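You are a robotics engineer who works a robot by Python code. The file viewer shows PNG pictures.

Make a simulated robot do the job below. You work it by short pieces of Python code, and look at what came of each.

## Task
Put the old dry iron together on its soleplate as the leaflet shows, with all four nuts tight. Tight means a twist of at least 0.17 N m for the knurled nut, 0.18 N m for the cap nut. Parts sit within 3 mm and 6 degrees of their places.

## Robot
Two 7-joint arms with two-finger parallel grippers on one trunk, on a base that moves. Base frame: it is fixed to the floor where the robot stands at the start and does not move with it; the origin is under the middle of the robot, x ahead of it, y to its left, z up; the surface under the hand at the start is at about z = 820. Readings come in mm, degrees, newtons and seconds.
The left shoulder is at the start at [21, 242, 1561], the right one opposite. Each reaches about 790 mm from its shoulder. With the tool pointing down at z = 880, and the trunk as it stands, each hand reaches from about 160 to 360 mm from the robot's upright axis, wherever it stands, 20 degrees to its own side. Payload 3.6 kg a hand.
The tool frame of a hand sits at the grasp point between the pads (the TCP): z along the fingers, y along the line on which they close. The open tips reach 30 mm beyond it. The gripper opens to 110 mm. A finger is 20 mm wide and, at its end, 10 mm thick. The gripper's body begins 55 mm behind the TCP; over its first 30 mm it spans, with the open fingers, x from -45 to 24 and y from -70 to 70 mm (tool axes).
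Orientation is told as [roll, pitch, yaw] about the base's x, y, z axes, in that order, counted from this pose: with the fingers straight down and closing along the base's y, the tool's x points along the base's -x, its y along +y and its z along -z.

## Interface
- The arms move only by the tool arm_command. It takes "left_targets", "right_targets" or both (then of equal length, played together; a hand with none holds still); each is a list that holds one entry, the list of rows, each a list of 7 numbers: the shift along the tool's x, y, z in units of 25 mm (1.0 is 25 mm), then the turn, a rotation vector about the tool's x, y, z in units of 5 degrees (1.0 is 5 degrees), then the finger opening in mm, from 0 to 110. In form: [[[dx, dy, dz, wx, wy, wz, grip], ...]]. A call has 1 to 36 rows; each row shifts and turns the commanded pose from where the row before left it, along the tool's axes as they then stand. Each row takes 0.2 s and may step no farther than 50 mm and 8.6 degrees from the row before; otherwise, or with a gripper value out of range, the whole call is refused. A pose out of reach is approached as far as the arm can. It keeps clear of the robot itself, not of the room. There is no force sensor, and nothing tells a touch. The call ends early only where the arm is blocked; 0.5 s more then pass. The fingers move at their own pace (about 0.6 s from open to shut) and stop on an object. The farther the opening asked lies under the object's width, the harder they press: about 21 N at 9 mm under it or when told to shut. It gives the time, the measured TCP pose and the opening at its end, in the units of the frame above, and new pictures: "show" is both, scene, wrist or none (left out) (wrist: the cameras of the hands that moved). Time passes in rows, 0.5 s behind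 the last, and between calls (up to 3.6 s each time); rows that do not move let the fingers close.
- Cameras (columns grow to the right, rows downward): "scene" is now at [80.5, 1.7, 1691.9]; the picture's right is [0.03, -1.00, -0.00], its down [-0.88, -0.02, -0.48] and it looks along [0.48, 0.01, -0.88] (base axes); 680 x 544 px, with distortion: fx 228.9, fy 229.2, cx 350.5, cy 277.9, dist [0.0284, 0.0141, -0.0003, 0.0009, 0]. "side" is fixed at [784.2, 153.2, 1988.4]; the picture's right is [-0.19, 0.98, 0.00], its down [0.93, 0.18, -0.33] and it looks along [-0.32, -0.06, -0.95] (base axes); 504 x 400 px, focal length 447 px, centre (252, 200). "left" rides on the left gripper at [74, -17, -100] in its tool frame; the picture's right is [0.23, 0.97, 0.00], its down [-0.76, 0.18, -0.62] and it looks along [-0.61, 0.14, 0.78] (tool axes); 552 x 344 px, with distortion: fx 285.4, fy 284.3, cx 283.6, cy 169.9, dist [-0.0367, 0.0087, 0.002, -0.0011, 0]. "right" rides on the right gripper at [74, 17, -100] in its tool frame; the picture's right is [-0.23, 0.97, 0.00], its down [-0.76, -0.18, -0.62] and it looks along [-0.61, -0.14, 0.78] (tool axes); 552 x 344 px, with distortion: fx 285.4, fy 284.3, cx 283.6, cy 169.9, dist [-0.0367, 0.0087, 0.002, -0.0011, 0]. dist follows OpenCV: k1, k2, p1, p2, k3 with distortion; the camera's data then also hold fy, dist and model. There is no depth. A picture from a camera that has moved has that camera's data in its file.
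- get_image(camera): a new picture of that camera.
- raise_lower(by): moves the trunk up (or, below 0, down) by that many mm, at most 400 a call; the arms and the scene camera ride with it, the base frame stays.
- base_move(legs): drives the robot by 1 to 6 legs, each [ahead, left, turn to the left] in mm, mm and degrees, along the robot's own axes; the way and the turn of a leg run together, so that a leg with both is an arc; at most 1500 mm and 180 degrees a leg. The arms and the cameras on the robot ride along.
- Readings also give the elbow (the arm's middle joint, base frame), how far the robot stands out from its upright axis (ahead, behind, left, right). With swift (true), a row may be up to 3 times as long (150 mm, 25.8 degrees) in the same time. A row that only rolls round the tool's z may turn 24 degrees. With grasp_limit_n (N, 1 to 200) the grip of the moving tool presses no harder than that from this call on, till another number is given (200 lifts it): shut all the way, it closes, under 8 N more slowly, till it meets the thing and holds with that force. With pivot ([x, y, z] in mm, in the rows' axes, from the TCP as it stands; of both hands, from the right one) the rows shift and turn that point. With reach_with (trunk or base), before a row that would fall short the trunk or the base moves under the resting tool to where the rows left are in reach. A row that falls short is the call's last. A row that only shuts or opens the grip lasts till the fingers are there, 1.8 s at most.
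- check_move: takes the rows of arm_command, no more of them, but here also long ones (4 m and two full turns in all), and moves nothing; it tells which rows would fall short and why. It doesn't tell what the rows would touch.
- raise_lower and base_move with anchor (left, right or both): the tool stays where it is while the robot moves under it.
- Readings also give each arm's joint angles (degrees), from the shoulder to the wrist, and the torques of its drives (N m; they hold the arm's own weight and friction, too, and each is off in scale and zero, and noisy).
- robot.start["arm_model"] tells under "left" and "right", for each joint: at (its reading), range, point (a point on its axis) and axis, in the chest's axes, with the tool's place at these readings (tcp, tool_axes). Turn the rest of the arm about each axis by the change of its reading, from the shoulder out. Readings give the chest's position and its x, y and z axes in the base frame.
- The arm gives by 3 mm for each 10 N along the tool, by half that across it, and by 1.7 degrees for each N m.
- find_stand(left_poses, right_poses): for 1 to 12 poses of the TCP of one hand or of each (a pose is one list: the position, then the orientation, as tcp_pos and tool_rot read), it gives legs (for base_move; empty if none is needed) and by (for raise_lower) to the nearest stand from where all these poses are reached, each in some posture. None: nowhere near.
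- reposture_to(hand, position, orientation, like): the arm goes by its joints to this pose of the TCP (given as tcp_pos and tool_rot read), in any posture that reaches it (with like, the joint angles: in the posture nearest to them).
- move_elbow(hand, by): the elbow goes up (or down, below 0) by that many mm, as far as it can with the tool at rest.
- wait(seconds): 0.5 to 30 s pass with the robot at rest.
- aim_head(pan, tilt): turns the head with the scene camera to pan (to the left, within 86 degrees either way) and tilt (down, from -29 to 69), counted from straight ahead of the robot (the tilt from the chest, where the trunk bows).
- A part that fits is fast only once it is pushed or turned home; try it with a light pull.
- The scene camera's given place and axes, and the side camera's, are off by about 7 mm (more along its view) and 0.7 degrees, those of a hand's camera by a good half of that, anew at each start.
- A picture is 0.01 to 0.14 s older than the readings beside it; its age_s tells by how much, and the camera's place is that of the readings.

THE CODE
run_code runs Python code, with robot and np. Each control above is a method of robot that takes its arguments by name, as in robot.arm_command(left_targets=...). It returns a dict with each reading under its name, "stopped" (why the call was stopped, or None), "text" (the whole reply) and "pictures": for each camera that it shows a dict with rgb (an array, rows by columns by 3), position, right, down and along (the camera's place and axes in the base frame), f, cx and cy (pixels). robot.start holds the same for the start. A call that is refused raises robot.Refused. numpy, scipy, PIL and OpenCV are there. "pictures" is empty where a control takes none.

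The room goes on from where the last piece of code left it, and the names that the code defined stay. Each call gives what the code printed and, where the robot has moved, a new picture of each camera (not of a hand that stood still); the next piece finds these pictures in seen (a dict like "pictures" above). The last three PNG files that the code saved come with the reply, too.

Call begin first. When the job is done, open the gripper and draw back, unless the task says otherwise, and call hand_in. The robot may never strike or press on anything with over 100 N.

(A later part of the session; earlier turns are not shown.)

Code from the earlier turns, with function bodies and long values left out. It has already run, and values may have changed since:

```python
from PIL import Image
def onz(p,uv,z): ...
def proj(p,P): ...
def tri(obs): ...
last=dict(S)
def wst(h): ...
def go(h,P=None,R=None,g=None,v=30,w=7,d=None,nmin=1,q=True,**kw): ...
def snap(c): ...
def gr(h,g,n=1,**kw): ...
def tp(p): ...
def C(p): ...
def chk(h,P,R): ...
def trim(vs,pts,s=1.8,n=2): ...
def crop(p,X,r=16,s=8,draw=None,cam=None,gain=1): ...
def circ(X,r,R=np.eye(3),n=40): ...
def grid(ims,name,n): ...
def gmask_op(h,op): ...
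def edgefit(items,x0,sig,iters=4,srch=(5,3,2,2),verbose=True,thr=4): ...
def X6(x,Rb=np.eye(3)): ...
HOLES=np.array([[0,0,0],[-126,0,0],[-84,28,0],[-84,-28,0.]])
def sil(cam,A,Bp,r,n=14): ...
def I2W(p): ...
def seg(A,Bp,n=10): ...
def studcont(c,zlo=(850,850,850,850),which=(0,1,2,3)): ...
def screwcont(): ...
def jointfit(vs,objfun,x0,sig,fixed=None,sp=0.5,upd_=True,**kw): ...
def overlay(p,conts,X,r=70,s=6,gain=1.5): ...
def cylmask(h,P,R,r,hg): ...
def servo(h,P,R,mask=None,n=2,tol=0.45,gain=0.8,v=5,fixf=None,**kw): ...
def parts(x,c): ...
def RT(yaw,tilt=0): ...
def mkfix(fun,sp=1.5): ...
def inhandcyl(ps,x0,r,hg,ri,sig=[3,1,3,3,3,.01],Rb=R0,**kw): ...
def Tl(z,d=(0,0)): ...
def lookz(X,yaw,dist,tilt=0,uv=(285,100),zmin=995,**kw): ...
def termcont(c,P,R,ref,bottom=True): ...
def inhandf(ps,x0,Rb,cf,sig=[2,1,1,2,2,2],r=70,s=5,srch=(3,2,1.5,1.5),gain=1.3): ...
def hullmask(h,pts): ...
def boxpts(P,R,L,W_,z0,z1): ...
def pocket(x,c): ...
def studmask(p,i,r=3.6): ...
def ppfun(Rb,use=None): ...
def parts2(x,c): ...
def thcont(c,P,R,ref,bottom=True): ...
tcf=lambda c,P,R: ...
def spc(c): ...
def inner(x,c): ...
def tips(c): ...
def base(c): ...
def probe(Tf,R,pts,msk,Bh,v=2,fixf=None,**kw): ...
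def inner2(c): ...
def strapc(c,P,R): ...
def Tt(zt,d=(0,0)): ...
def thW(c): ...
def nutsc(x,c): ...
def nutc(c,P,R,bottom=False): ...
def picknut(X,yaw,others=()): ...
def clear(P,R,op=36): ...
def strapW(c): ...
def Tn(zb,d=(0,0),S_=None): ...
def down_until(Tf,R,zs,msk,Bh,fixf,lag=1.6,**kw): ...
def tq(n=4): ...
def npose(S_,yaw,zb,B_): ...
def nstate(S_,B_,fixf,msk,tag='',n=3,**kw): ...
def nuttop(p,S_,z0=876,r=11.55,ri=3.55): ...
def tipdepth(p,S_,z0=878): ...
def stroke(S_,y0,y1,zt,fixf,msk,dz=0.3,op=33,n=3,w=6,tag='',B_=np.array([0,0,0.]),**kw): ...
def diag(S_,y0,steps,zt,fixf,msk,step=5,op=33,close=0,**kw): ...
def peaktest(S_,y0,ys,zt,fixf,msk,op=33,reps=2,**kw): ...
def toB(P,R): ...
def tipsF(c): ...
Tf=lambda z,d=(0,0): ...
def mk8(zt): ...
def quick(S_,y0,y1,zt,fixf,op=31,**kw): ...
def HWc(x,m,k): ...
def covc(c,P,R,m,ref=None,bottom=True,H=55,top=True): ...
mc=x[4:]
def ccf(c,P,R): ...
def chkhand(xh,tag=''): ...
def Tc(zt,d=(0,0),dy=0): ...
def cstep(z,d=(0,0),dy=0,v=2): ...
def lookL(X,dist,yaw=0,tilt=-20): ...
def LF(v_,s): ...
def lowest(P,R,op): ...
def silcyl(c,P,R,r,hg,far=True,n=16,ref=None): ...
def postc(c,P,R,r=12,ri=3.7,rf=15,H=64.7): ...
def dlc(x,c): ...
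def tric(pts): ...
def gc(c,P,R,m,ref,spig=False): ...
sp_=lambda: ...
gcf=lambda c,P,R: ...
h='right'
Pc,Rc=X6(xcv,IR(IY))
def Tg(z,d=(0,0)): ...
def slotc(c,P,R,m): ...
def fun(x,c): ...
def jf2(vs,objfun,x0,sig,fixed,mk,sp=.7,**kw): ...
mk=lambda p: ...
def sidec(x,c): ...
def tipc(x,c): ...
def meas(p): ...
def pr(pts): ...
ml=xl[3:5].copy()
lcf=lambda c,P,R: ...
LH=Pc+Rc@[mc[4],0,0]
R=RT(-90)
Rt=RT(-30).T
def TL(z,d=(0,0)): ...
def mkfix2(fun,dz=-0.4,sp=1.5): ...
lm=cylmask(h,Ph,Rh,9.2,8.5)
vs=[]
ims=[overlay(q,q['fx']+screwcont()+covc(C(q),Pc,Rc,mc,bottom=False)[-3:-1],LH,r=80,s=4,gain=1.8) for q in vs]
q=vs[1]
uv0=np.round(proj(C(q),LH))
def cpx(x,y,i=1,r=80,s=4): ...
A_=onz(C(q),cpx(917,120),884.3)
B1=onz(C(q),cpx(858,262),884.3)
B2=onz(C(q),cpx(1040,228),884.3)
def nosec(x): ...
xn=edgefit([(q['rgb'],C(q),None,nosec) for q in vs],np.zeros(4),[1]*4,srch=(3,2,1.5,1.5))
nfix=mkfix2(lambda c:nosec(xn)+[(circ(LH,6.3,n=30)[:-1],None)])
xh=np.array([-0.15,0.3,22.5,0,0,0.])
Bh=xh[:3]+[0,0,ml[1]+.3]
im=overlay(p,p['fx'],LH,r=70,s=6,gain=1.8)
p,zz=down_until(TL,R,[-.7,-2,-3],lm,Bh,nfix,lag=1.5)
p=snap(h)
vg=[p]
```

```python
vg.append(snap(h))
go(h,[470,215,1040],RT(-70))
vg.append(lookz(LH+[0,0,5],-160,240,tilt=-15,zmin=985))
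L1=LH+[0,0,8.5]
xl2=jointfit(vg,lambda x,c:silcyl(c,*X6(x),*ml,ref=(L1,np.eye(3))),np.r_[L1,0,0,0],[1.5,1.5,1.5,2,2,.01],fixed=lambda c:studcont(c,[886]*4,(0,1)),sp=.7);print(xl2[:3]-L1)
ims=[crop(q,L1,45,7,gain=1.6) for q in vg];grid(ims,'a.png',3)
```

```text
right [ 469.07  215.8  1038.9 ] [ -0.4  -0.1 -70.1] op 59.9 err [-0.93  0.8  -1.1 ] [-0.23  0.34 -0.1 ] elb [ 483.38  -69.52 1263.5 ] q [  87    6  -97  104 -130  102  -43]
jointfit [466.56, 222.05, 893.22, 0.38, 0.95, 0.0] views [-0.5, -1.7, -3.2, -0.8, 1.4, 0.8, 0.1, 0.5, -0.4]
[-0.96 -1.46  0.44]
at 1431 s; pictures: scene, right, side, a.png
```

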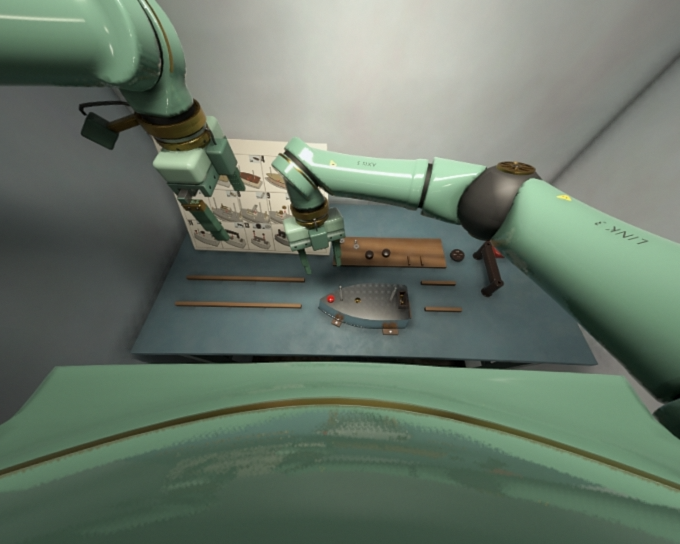

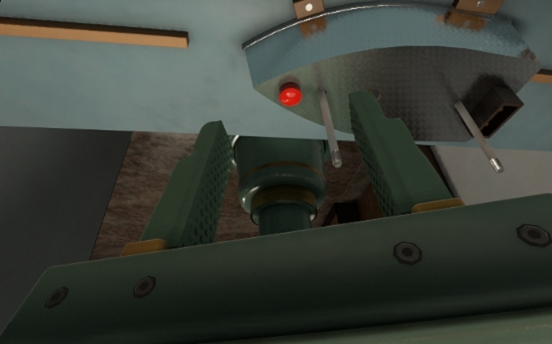

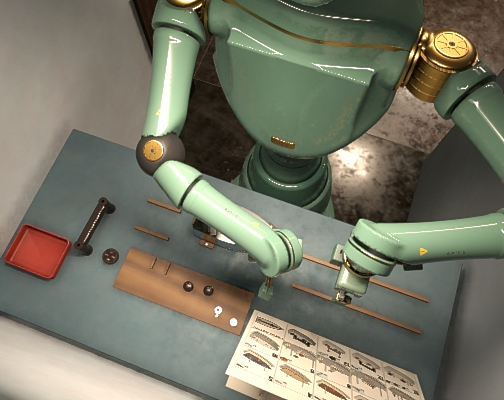

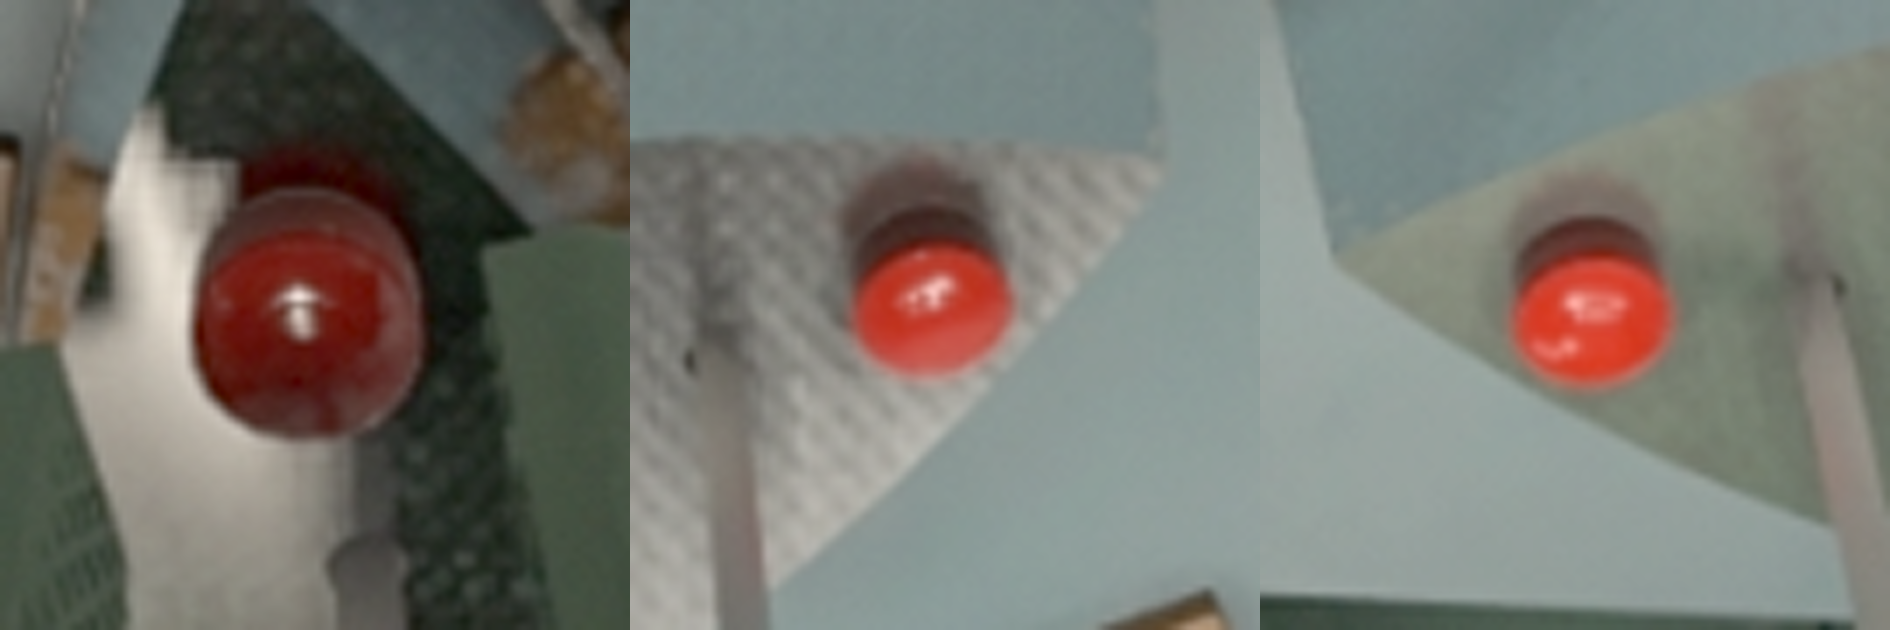

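```python
DH=Pc+Rc@[mc[2],0,0];vd=[]
go(h,d=(0,0,20),q=False)
for yaw,tl,dist in((-160,10,235),(-120,10,235),(-50,10,235)):
    vd.append(lookz(DH,yaw,dist,tilt=tl,uv=(285,70),zmin=1000))
ims=[crop(q,DH,22,14,draw=[circ(DH,7.6)],gain=1.8) for q in vd];grid(ims,'a.png',3)
go(h,[560,-40,1040],RT(-50),g=70)
DL=np.array([645.0,-160.2,838.5]);vq=[]
for yaw,tl,dist in((-20,0,205),(-70,0,205),(-120,0,205)):
    vq.append(lookz(DL,yaw,dist,tilt=tl,uv=(285,80),zmin=925))
ims=[crop(q,DL,45,7,draw=[circ(DL,20.8)],gain=1.8) for q in vq];grid(ims,'b.png',3)
```

```text
right [ 557.62  -39.2  1041.  ] [ -0.2   0.4 -49.9] op 70.0 err [-2.38  0.8   1.  ] [0.18 0.41 0.1 ] elb [ 408.27 -266.38 1335.  ] q [ 104   44 -118  110 -112   81  -90]
at 1445 s; pictures: scene, right, side, a.png, b.png
```

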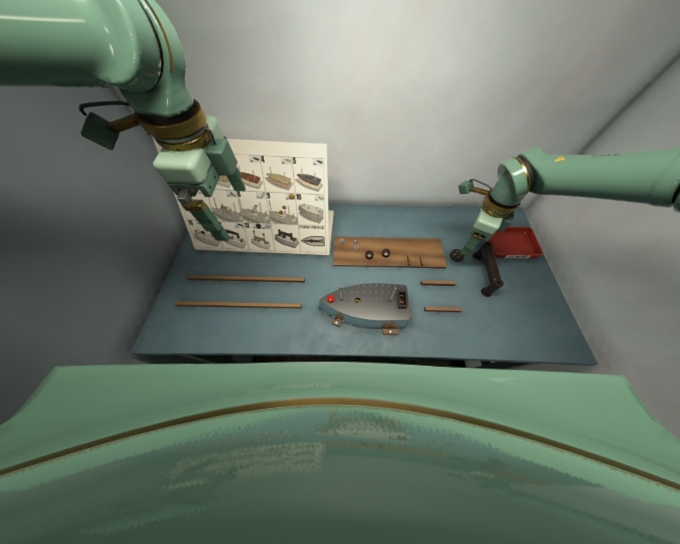

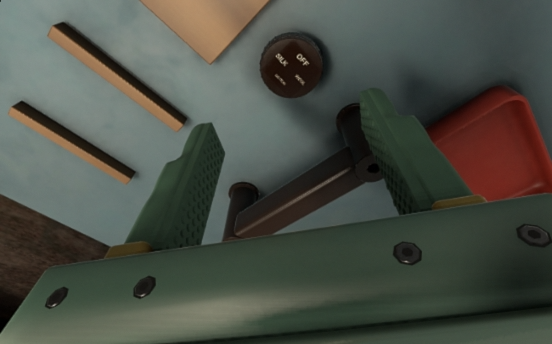

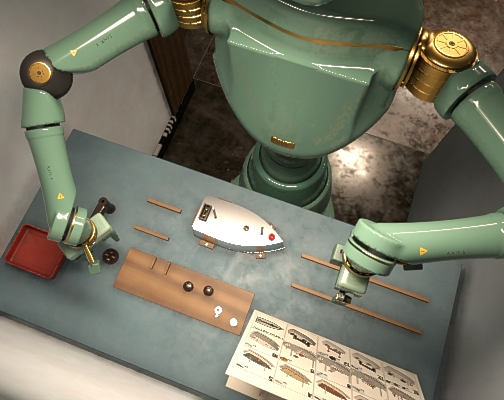

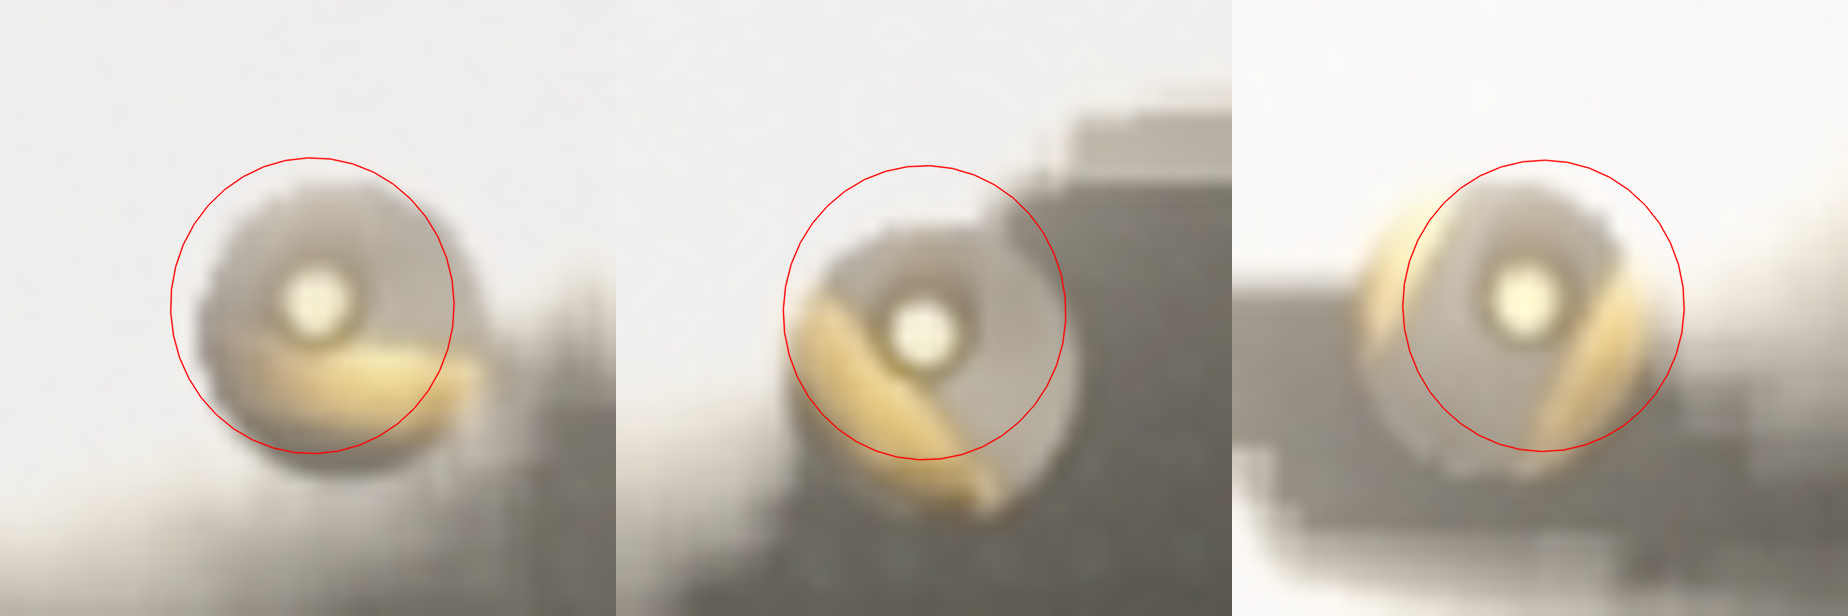

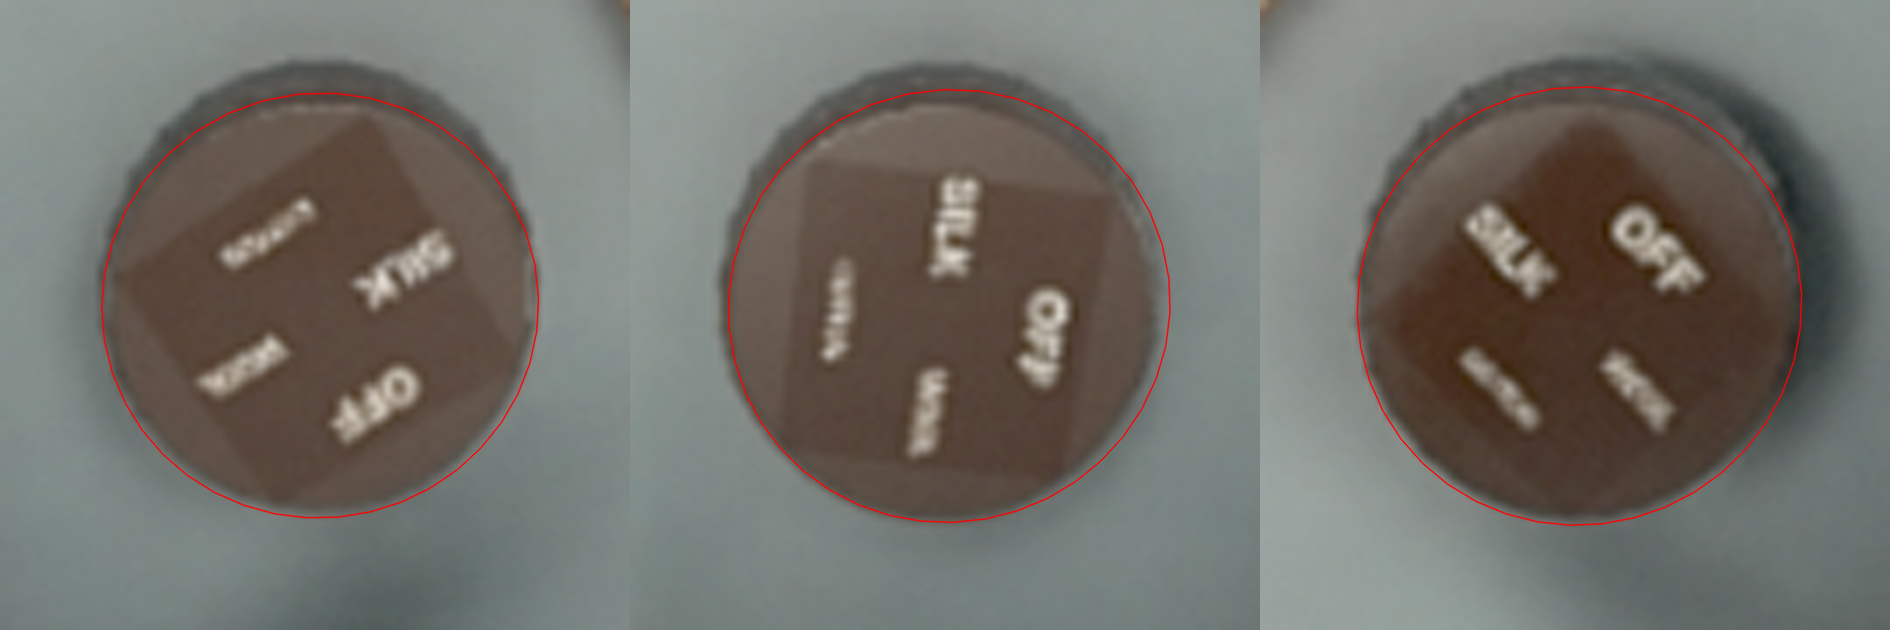

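```python
xx=edgefit([(q['rgb'],C(q),None,lambda x:[(circ(x[:3],x[3],n=30)[:-1],None)]) for q in vd],np.r_[DH+[-.5,-1.7,0],7.6],[2,2,.5,.3],srch=(4,3,2,1.5))
SP,e=trim(vd,[(316,300),(923,330),(1526,297)],s=14,n=3) if 0 else tri([(C(q),np.round(proj(C(q),DH))-22+(np.array(uv)+.5)/14-.5) for q,uv in zip(vd,[(316,300),(923-616,330),(1526-1232,297)])])
print('hole',xx,'model',DH,'spindle',SP,e)
xd2=jointfit(vq,lambda x,c:silcyl(c,x[:3],np.eye(3),x[3],x[4],ref=(DL,np.eye(3)),n=24),np.r_[DL,20.8,10],[1.5,1.5,.7,.3,.7],sp=.7)
q=vq[2];uv0=np.round(proj(C(q),DL))
f=lambda x,y:onz(C(q),uv0-45+(np.array([x-1260,y])+.5)/7-.5,838.5)
a=f(1657,250)-f(1500,388);print('OFF dir',np.degrees(np.arctan2(a[1],a[0])))
ims=[overlay(q,silcyl(C(q),xd2[:3],np.eye(3),*xd2[3:],n=24),DL,45,7,gain=1.8) for q in vq];grid(ims,'b.png',3)
```

```text
edgefit [465.44, 152.23, 884.18, 7.72] n 86 med 0.41 sd [0.11, 0.1, 0.41, 0.07]
hole [465.44 152.23 884.18   7.72] model [466.85 154.36 884.19] spindle [466.14 153.79 880.03] [0.9, 0.7, 0.2]
jointfit [644.54, -160.02, 838.3, 20.74, 8.81] views [0.1, -0.1, -0.1, 0.5, 0.2, -0.1, -0.6, -0.1, 0.5]
OFF dir -1.0043586113178529
at 1445 s; pictures: b.png
```

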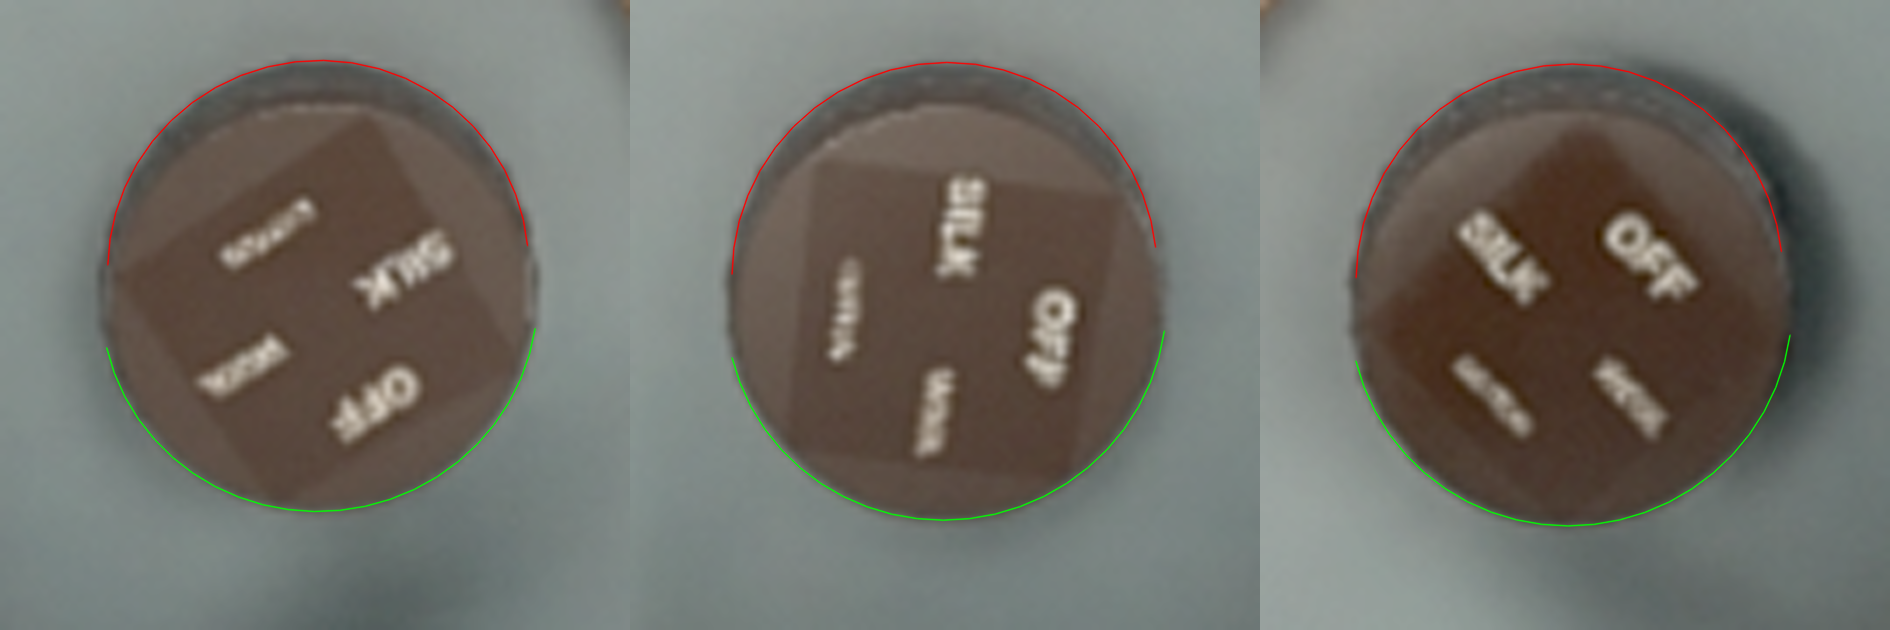

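```python
DL=xd2[:3].copy();md=xd2[3:5].copy();DHn=xx[:3].copy();SPn=SP.copy()
dfix=mkfix2(lambda c:silcyl(c,DL,np.eye(3),*md,n=24),dz=0)
R=RT(-175);PD=np.r_[DL[:2],859.8]
print(chk(h,PD+[0,0,80],R)['text'],chk(h,PD,R)['text'])
go(h,PD+[0,0,80],R,g=54,v=20)
p=servo(h,PD+[0,0,16],R,n=2,fixf=dfix,v=12)
p=servo(h,PD,R,n=3,fixf=dfix,v=6)
P_,R_=tp(p);print('dial in tool',R_.T@(DL-P_));pl0=p
im=overlay(p,p['fx'],DL,r=90,s=5,gain=1.5);Image.fromarray(im).save('a.png');wst(h)
```

```text
every row is in reach every row is in reach
right [ 641.79 -161.33  940.1 ] [   0.1   -0.4 -175.5] op 53.9 err [-2.75 -1.31  0.3 ] [-0.13  0.39 -0.5 ] elb [ 409.96 -266.21 1260.7 ] q [  85   45 -111   75 -110   74    6]
fix [-0.79, 0.69, 0.0] tool-cmd [-4.93, -0.36, -1.3] [-0.01, 0.31, -0.24]
fix [0.19, 0.09, 0.0] tool-cmd [-0.99, 0.35, 2.0] [0.01, 0.33, -0.26]
fix [0.63, 0.51, 0.0] tool-cmd [2.34, -0.23, -0.4] [-0.02, -0.04, 0.14]
fix [-1.44, 0.44, 0.0] tool-cmd [-1.92, 0.01, 0.2] [-0.03, -0.16, 0.28]
fix [-1.57, -0.28, 0.0] tool-cmd [-1.14, -0.49, -0.9] [0.03, -0.03, -0.24]
dial in tool [ 1.17 -0.38 20.6 ]
right [ 645.48 -160.33  858.9 ] [   0.     0.  -175.3] op 53.9 err [ 1.86  0.08 -0.18] [-0.02  0.02 -0.18] elb [ 415.96 -235.98 1209.9 ] q [  74   38 -109   61 -107   66    3]
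at 1451 s; pictures: scene, right, side, a.png
```

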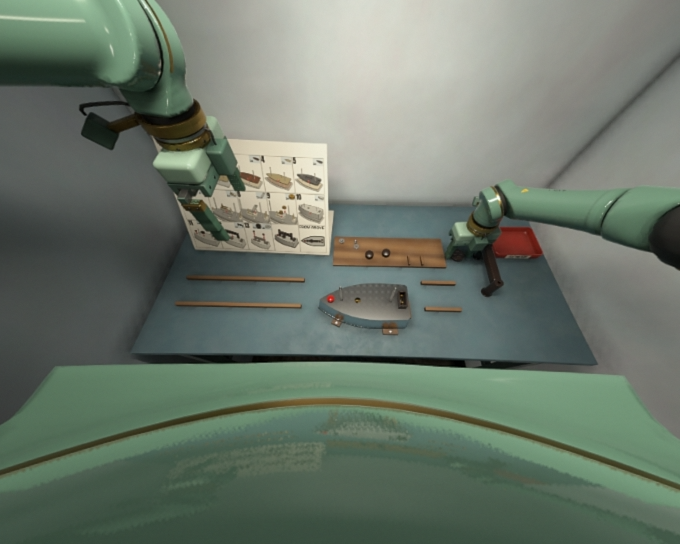

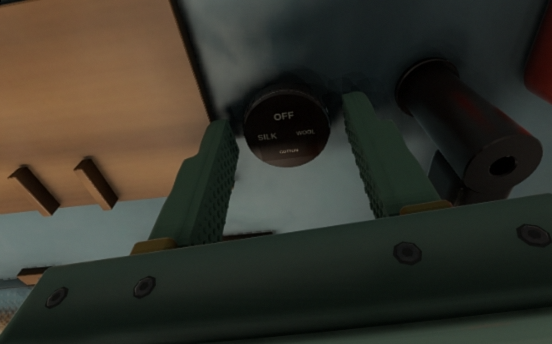

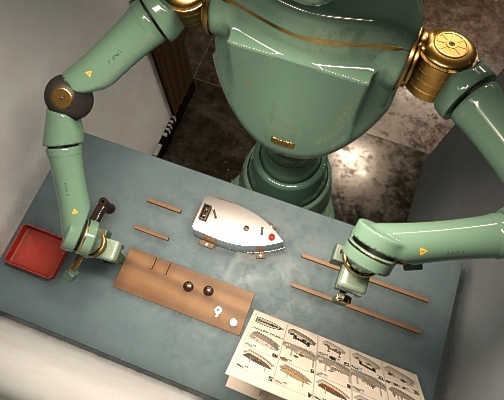

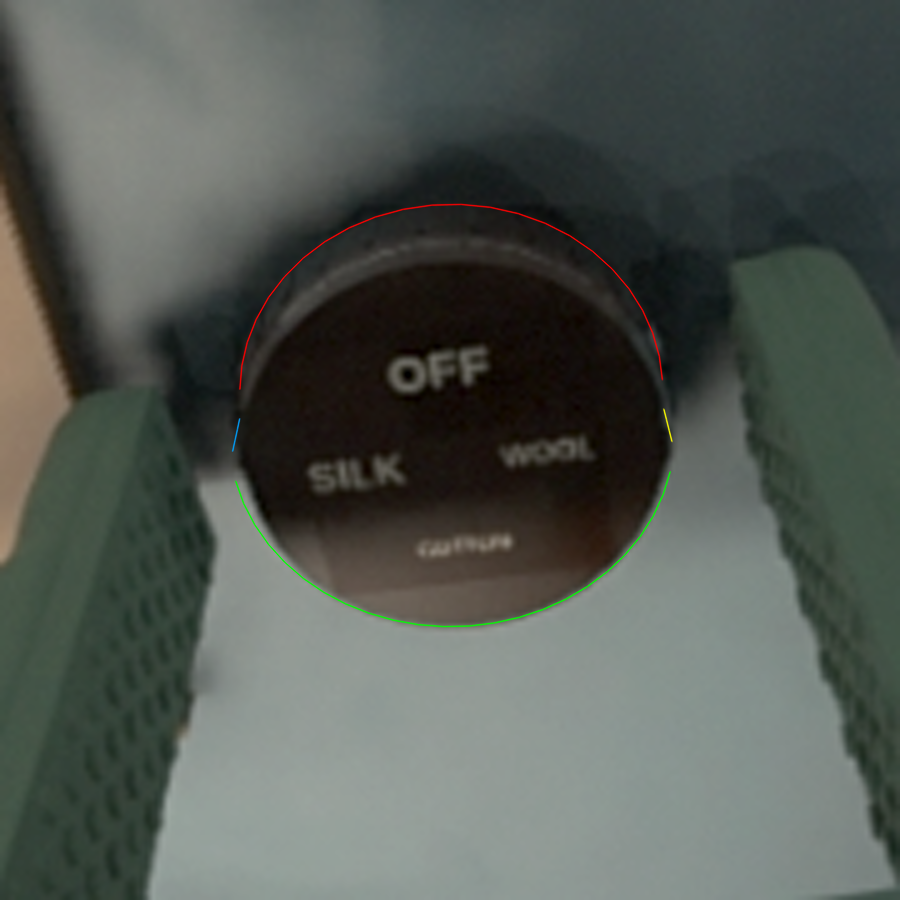

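```python
go(h,d=(0.9,0,0.9),v=3,q=False);pl0=snap(h);dfix(pl0);P_,R_=tp(pl0);print(R_.T@(DL-P_))
gr(h,0,grasp_limit_n=7);gr(h,0,n=2,grasp_limit_n=18)
p1=snap(h)
go(h,d=(0,0,15),v=5);p2=snap(h)
go(h,d=(0,0,70),v=15,q=False);go(h,[600,-100,1000],v=20,q=False);p3=snap(h)
Rt=R_.T;xh=np.r_[R_.T@(DL-P_),0,0,0];xt0=xh[:3].copy()
dcf=lambda c,P,R:silcyl(c,P,R,*md,ref=(xt0,Rt),n=24)+[(circ(P,18.9,R,40)[:-1],None)][:0]
ims=[]
for q in(p1,p2,p3):
    x,im=inhandf([q],xh,Rt,dcf,sig=[1,1,.5,1,1,.01],r=60,s=5,gain=1.8);ims.append(im)
grid(ims,'a.png',3)
```

```text
fix [-0.71, 0.7, 0.0] tool-cmd [-0.41, -0.1, -0.28] [0.01, 0.01, -0.12]
[ 0.46 -0.44 21.4 ]
opening 41.4
opening 40.8
right [ 645.66 -161.42  874.9 ] [  -0.1   -0.1 -175.3] op 40.8 err [ 1.13 -1.01 -0.08] [ 0.08  0.12 -0.18] elb [ 413.93 -244.82 1221.9 ] q [  76   40 -109   64 -108   67    3]
edgefit [0.69, 0.16, 21.83, 0.38, -0.38, 0.0] n 30 med 0.23 sd [0.25, 0.23, 0.47, 1.01, 0.9, 0.01]
edgefit [0.68, 0.14, 22.01, 0.33, -0.88, 0.0] n 31 med 0.22 sd [0.24, 0.19, 0.65, 0.9, 1.43, 0.01]
edgefit [0.66, 0.14, 21.61, 0.54, 0.04, -0.0] n 37 med 0.24 sd [0.18, 0.16, 0.4, 1.02, 0.71, 0.01]
at 1457 s; pictures: scene, right, side, a.png
```

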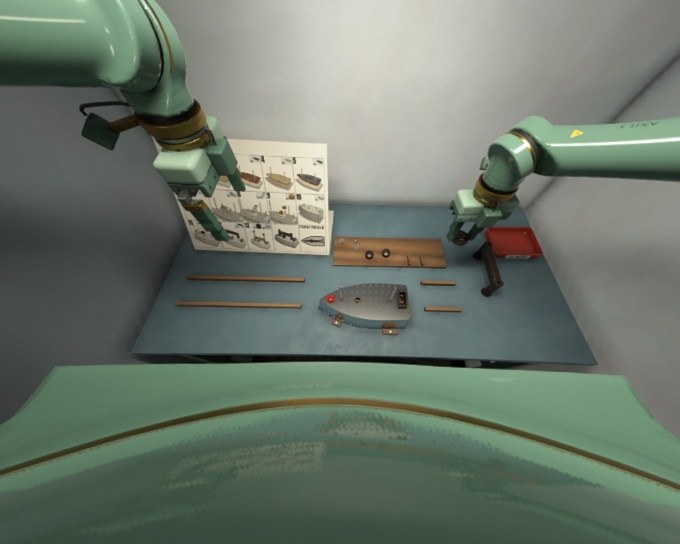

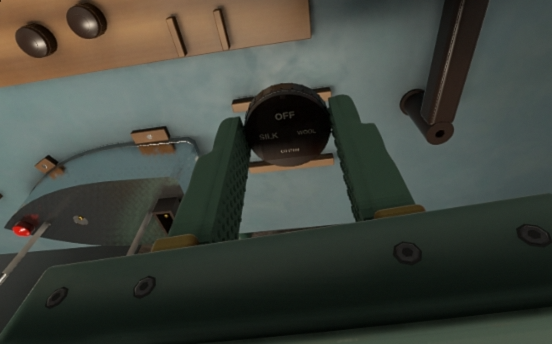

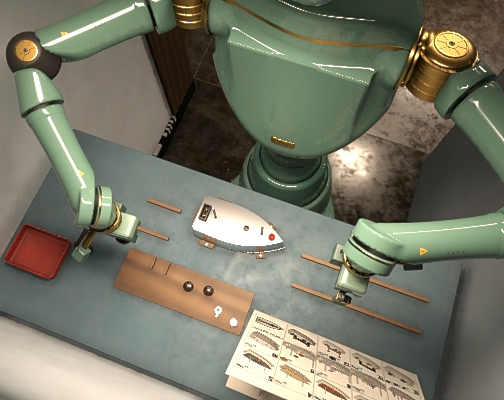

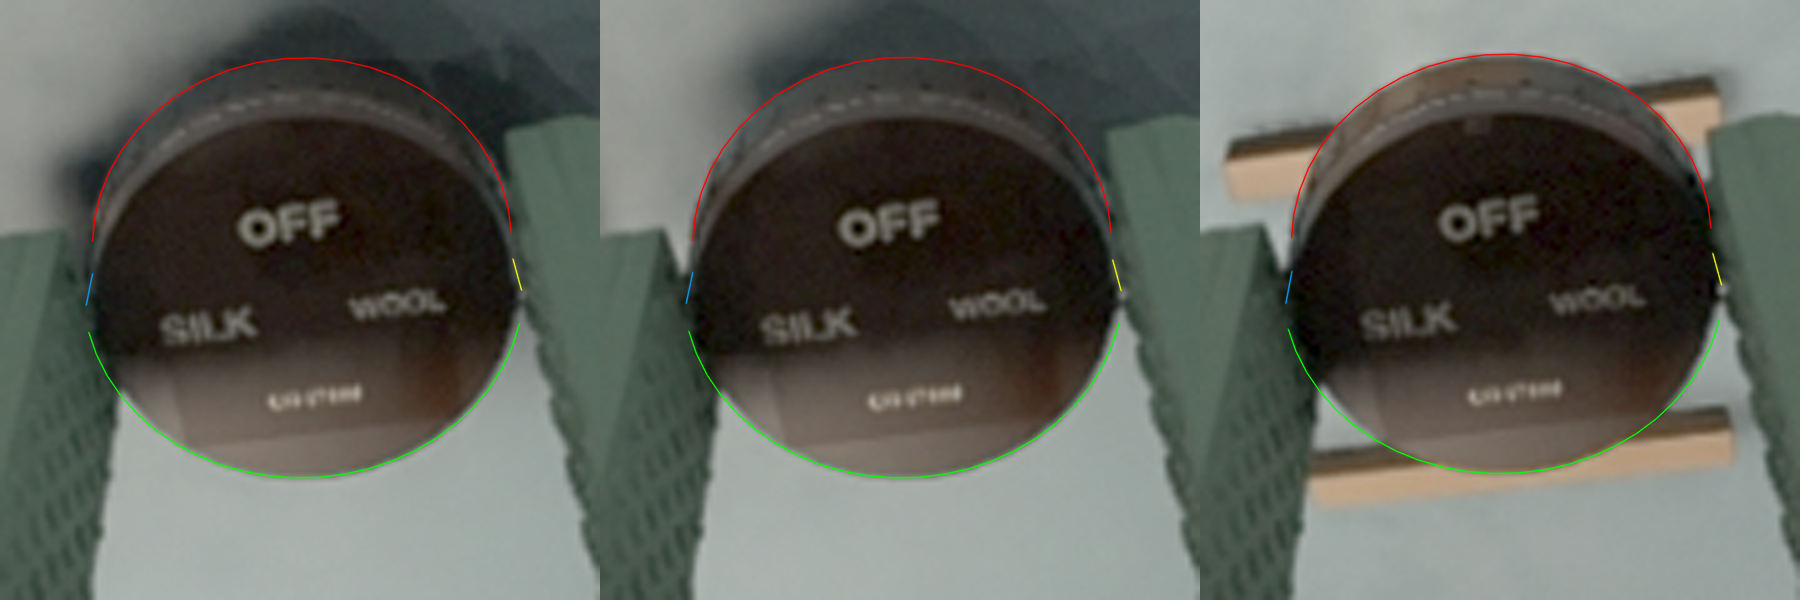

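```python
xh=np.array([0.66,0.14,21.6,0,0,0.]);Bh=xh[:3]+[0,0,18.0]
R=RT(-83.6)
def TD(z,d=(0,0)):return np.r_[DHn[:2],884.25]+[d[0],d[1],z]-R@Bh
print(TD(-8),clear(TD(-8),R,54))
go(h,[560,20,1040],RT(-130),v=30,q=False);go(h,TD(110),R,v=30);go(h,TD(60),R,v=20)
Ph,Rh=X6(xh,Rt);dm=cylmask(h,Ph,Rh,21.3,9)
hfix=mkfix2(lambda c:[(circ(np.r_[DHn[:2],884.25],7.7,n=30)[:-1],None)])
vs=[]
for z,d in((62,(0,0)),(50,(8,0)),(42,(-6,-10))):
    p=servo(h,TD(z,d),R,mask=dm|0,n=1,fixf=hfix,v=10);vs.append(p)
ims=[overlay(q,q['fx']+studcont(C(q),[885]*4,(0,))+covc(C(q),Pc,Rc,mc,bottom=False)[-3:-1],DHn,r=100,s=3,gain=1.8) for q in vs];grid(ims,'a.png',3)
```

```text
[465.37 151.56 915.85] 20.0
right [ 468.42  152.2  1033.7 ] [  0.    0.1 -83.7] op 40.8 err [ 3.05  0.64 -0.15] [ 0.1   0.01 -0.1 ] elb [ 483.2  -116.44 1330.7 ] q [ 100   14 -112  114 -116   81  -20]
right [468.28 153.09 983.9 ] [  0.    0.1 -83.7] op 40.8 err [2.91 1.53 0.05] [ 0.1   0.01 -0.1 ] elb [ 480.18 -110.85 1297.3 ] q [  94   13 -116  111 -121   77  -19]
fix [0.06, -0.33, 0.0] tool-cmd [2.23, 0.23, -0.65] [0.06, 0.03, -0.01]
fix [-0.23, -0.91, 0.0] tool-cmd [0.18, 0.03, -0.75] [-0.06, 0.06, -0.13]
fix [-0.57, 0.26, 0.0] tool-cmd [0.94, -0.75, 0.45] [0.04, 0.03, -0.07]
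at 1464 s; pictures: scene, right, side, a.png
```

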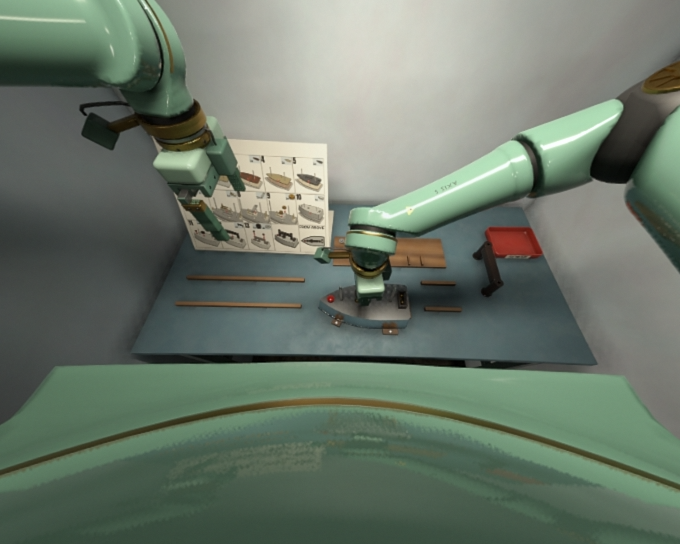

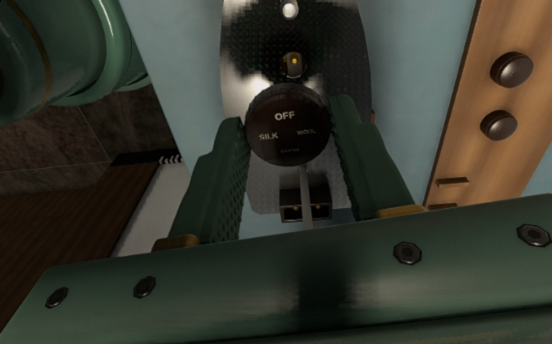

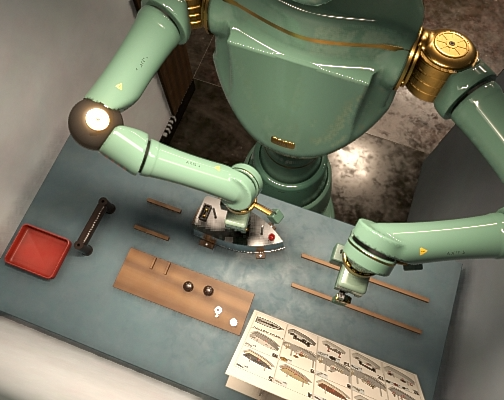

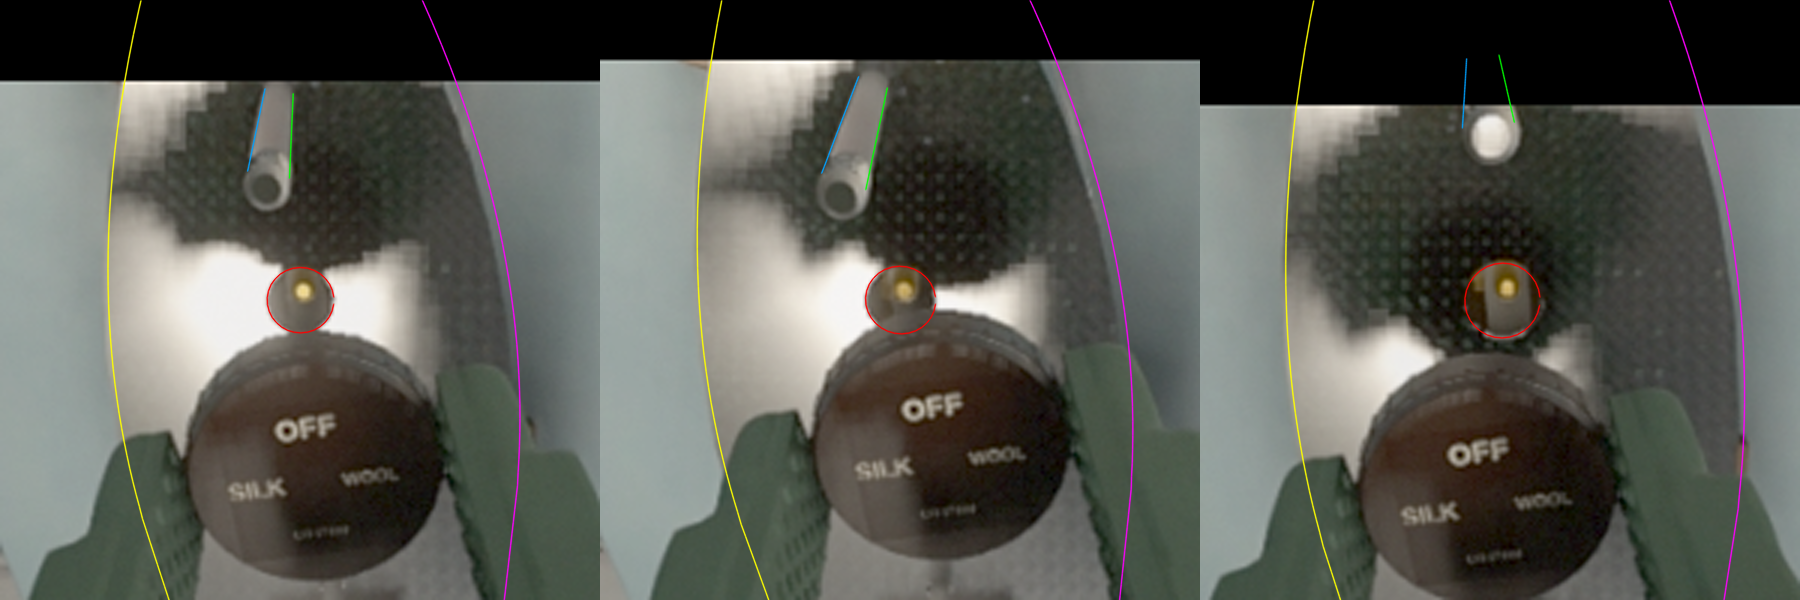

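```python
for z,d in((35,(0,-12)),(25,(0,-18))):
    p=servo(h,TD(z,d),R,mask=dm,n=1,fixf=hfix,v=10);vs.append(p)
Q0=I2W(HOLES[0])
def st0(x,c):
    Q=Q0+[x[0],x[1],0]
    return sil(c,Q+[0,0,887],Q+[0,0,945],2.83,20)+[(circ(Q+[x[2],x[3],958.9],1.95,n=16)[:-1],None)]*2
x0s=edgefit([(q['rgb'],C(q),gmask_op(h,41)|dm,lambda x,q=q:st0(x,C(q))) for q in vs],[-.5,-1,0,0],[2,2,.3,.3],srch=(5,3,2,1.5))
sfix=mkfix2(lambda c:st0(x0s,c))
p=servo(h,TD(14,(.3,.5)),R,mask=dm,n=3,fixf=sfix,v=6)
p=servo(h,TD(3,(.3,.5)),R,mask=dm,n=4,tol=.35,fixf=sfix,v=4)
ims=[overlay(q,st0(x0s,C(q)),DHn,r=110,s=3,gain=1.8) for q in vs[-2:]+[p]];grid(ims,'a.png',3)
```

```text
fix [0.29, -0.94, 0.0] tool-cmd [0.25, -0.64, 0.05] [0.06, -0.02, -0.14]
fix [0.69, -0.85, 0.0] tool-cmd [0.61, 0.14, -0.45] [-0.01, 0.07, -0.01]
edgefit [-0.2, -0.61, 0.08, -0.32] n 219 med 0.3 sd [0.08, 0.18, 0.09, 0.19]
fix [-0.56, -0.29, 0.0] tool-cmd [-0.38, 1.1, 0.25] [-0.04, 0.04, -0.06]
fix [-0.54, -0.9, 0.0] tool-cmd [-0.03, -0.3, -1.85] [0.05, 0.09, -0.04]
fix [0.07, -0.53, 0.0] tool-cmd [0.49, 0.51, 2.05] [0.04, 0.06, -0.16]
fix [0.23, -1.32, 0.0] tool-cmd [-0.07, -1.2, -0.85] [-0.32, 0.06, 0.21]
fix [-0.72, -1.96, 0.0] tool-cmd [-0.0, -0.31, -0.05] [-0.3, 0.08, 0.2]
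at 1470 s; pictures: scene, right, side, a.png
```

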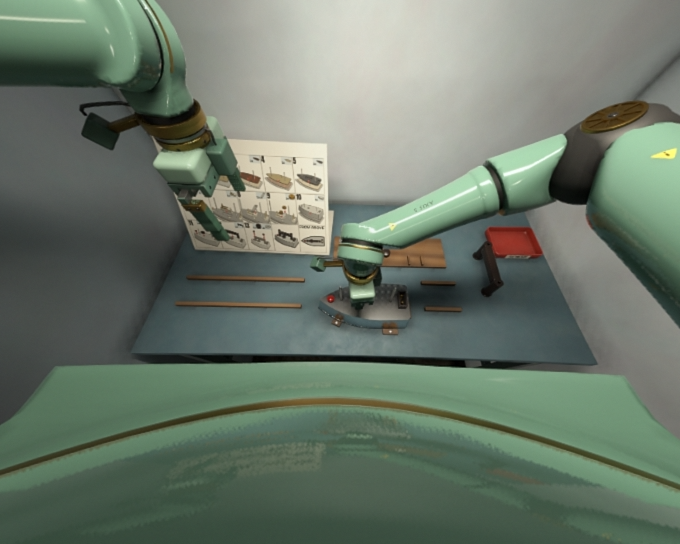

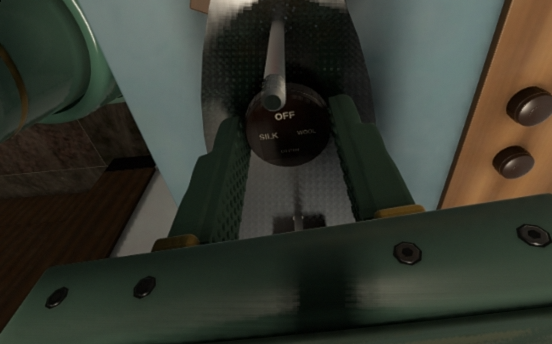

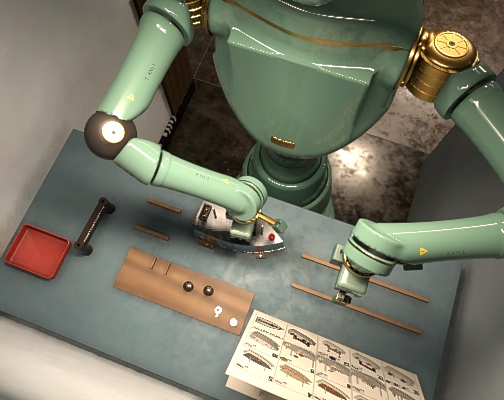

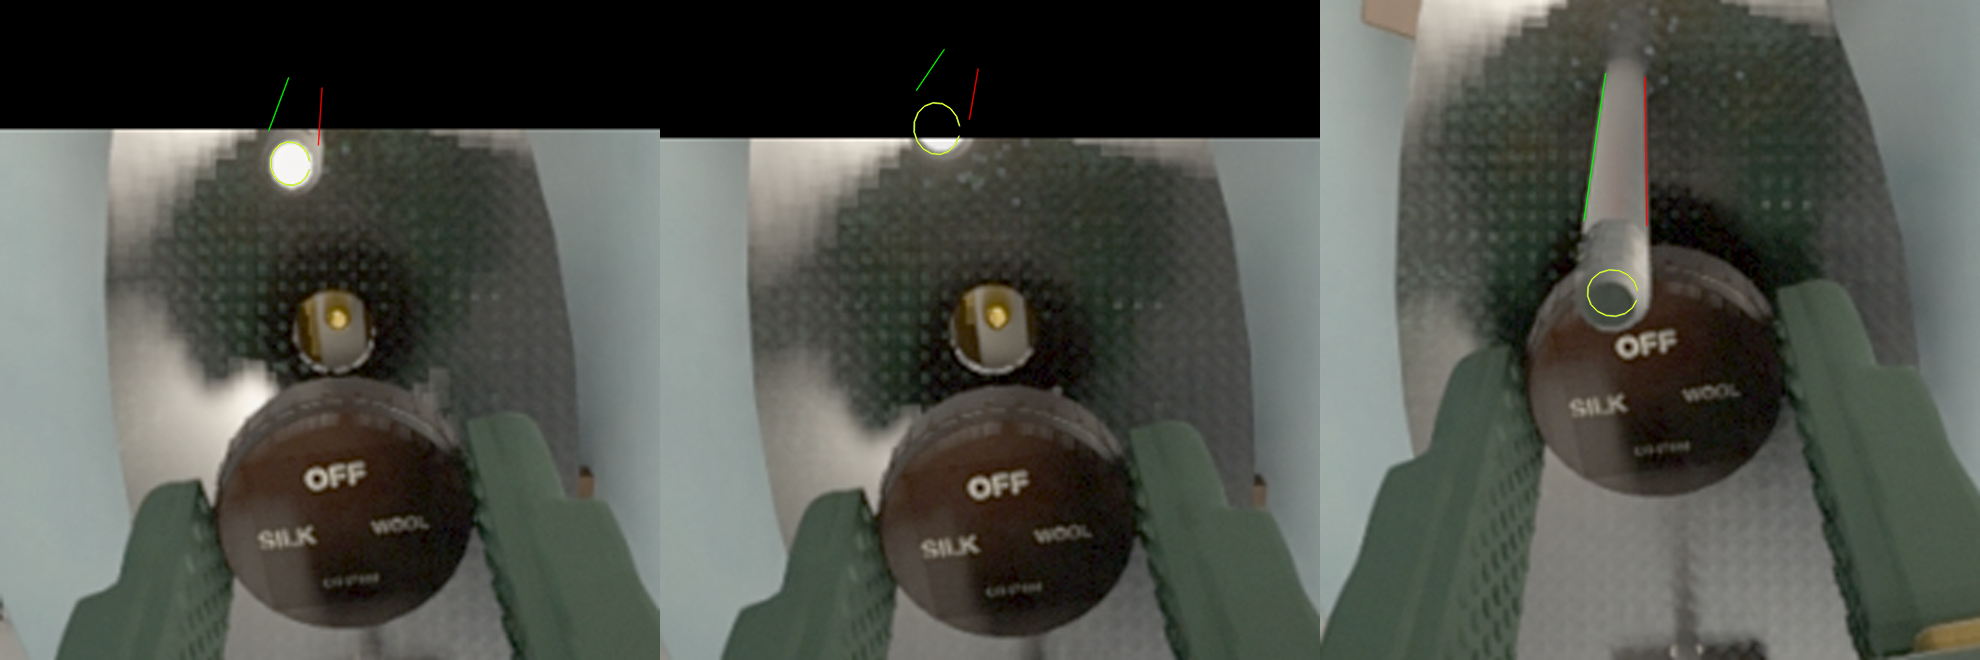

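```python
T0=Q0+[x0s[0]+x0s[2],x0s[1]+x0s[3],958.9]
sfix=mkfix2(lambda c:[(circ(T0,1.95,n=24)[:-1],None)])
p=snap(h);sfix(p,srch=(6,4,2,1.5));im0=overlay(p,st0(x0s,C(p)),T0,r=30,s=8,gain=1.8)
p=servo(h,TD(2.5,(.3,.5)),R,n=3,tol=.35,fixf=sfix,v=4,srch=(6,4,2,1.5))
def prd(pts,Tf=None,R_0=None,fixf=None):
    import io,contextlib
    Tf=Tf or TD;R_0=R if R_0 is None else R_0;fixf=fixf or sfix
    for z,d in pts:
        go(h,Tf(z,d),R_0,v=2,q=False);p=snap(h)
        with contextlib.redirect_stdout(io.StringIO()):p['fx']=fixf(p,srch=(6,4,2,1.5))
        P_,R_=tp(p);print(z,d,(P_+R_@Bh-(Tf(0)+R_0@Bh)).round(2),'raw',(p['tcp'][0]+R_@Bh-(Tf(0)+R_0@Bh)).round(1),last['right_joint torques'])
    return p
p=prd([(0.5,(.3,.5)),(-1,(.3,.5)),(-2.2,(.3,.5))])
grid([im0,overlay(p,st0(x0s,C(p)),T0,r=30,s=8,gain=1.8)],'a.png',2)
```

```text
fix [-0.41, -0.91, 0.0] tool-cmd [0.31, 0.74, -0.05] [-0.3, 0.08, 0.2]
fix [-0.39, -0.84, 0.0] tool-cmd [0.35, 0.82, 0.55] [-0.29, 0.07, 0.21]
fix [0.18, -0.31, 0.0] tool-cmd [-0.17, 0.01, 0.55] [-0.32, 0.08, 0.22]
0.5 (0.3, 0.5) [0.63 0.31 0.55] raw [-0.   1.4  0.9] [13.97, -1.85, 5.63, 1.8, -0.21, -0.17, -0.05]
-1 (0.3, 0.5) [0.07 0.59 0.45] raw [-0.4  2.4  0.8] [13.57, -2.3, 5.63, 2.38, -0.18, -0.23, 0.02]
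-2.2 (0.3, 0.5) [-1.15  0.91 -2.15] raw [-1.5  1.5 -1.8] [13.38, -1.64, 5.35, 1.9, -0.02, -0.25, -0.05]
at 1472 s; pictures: scene, right, side, a.png
```

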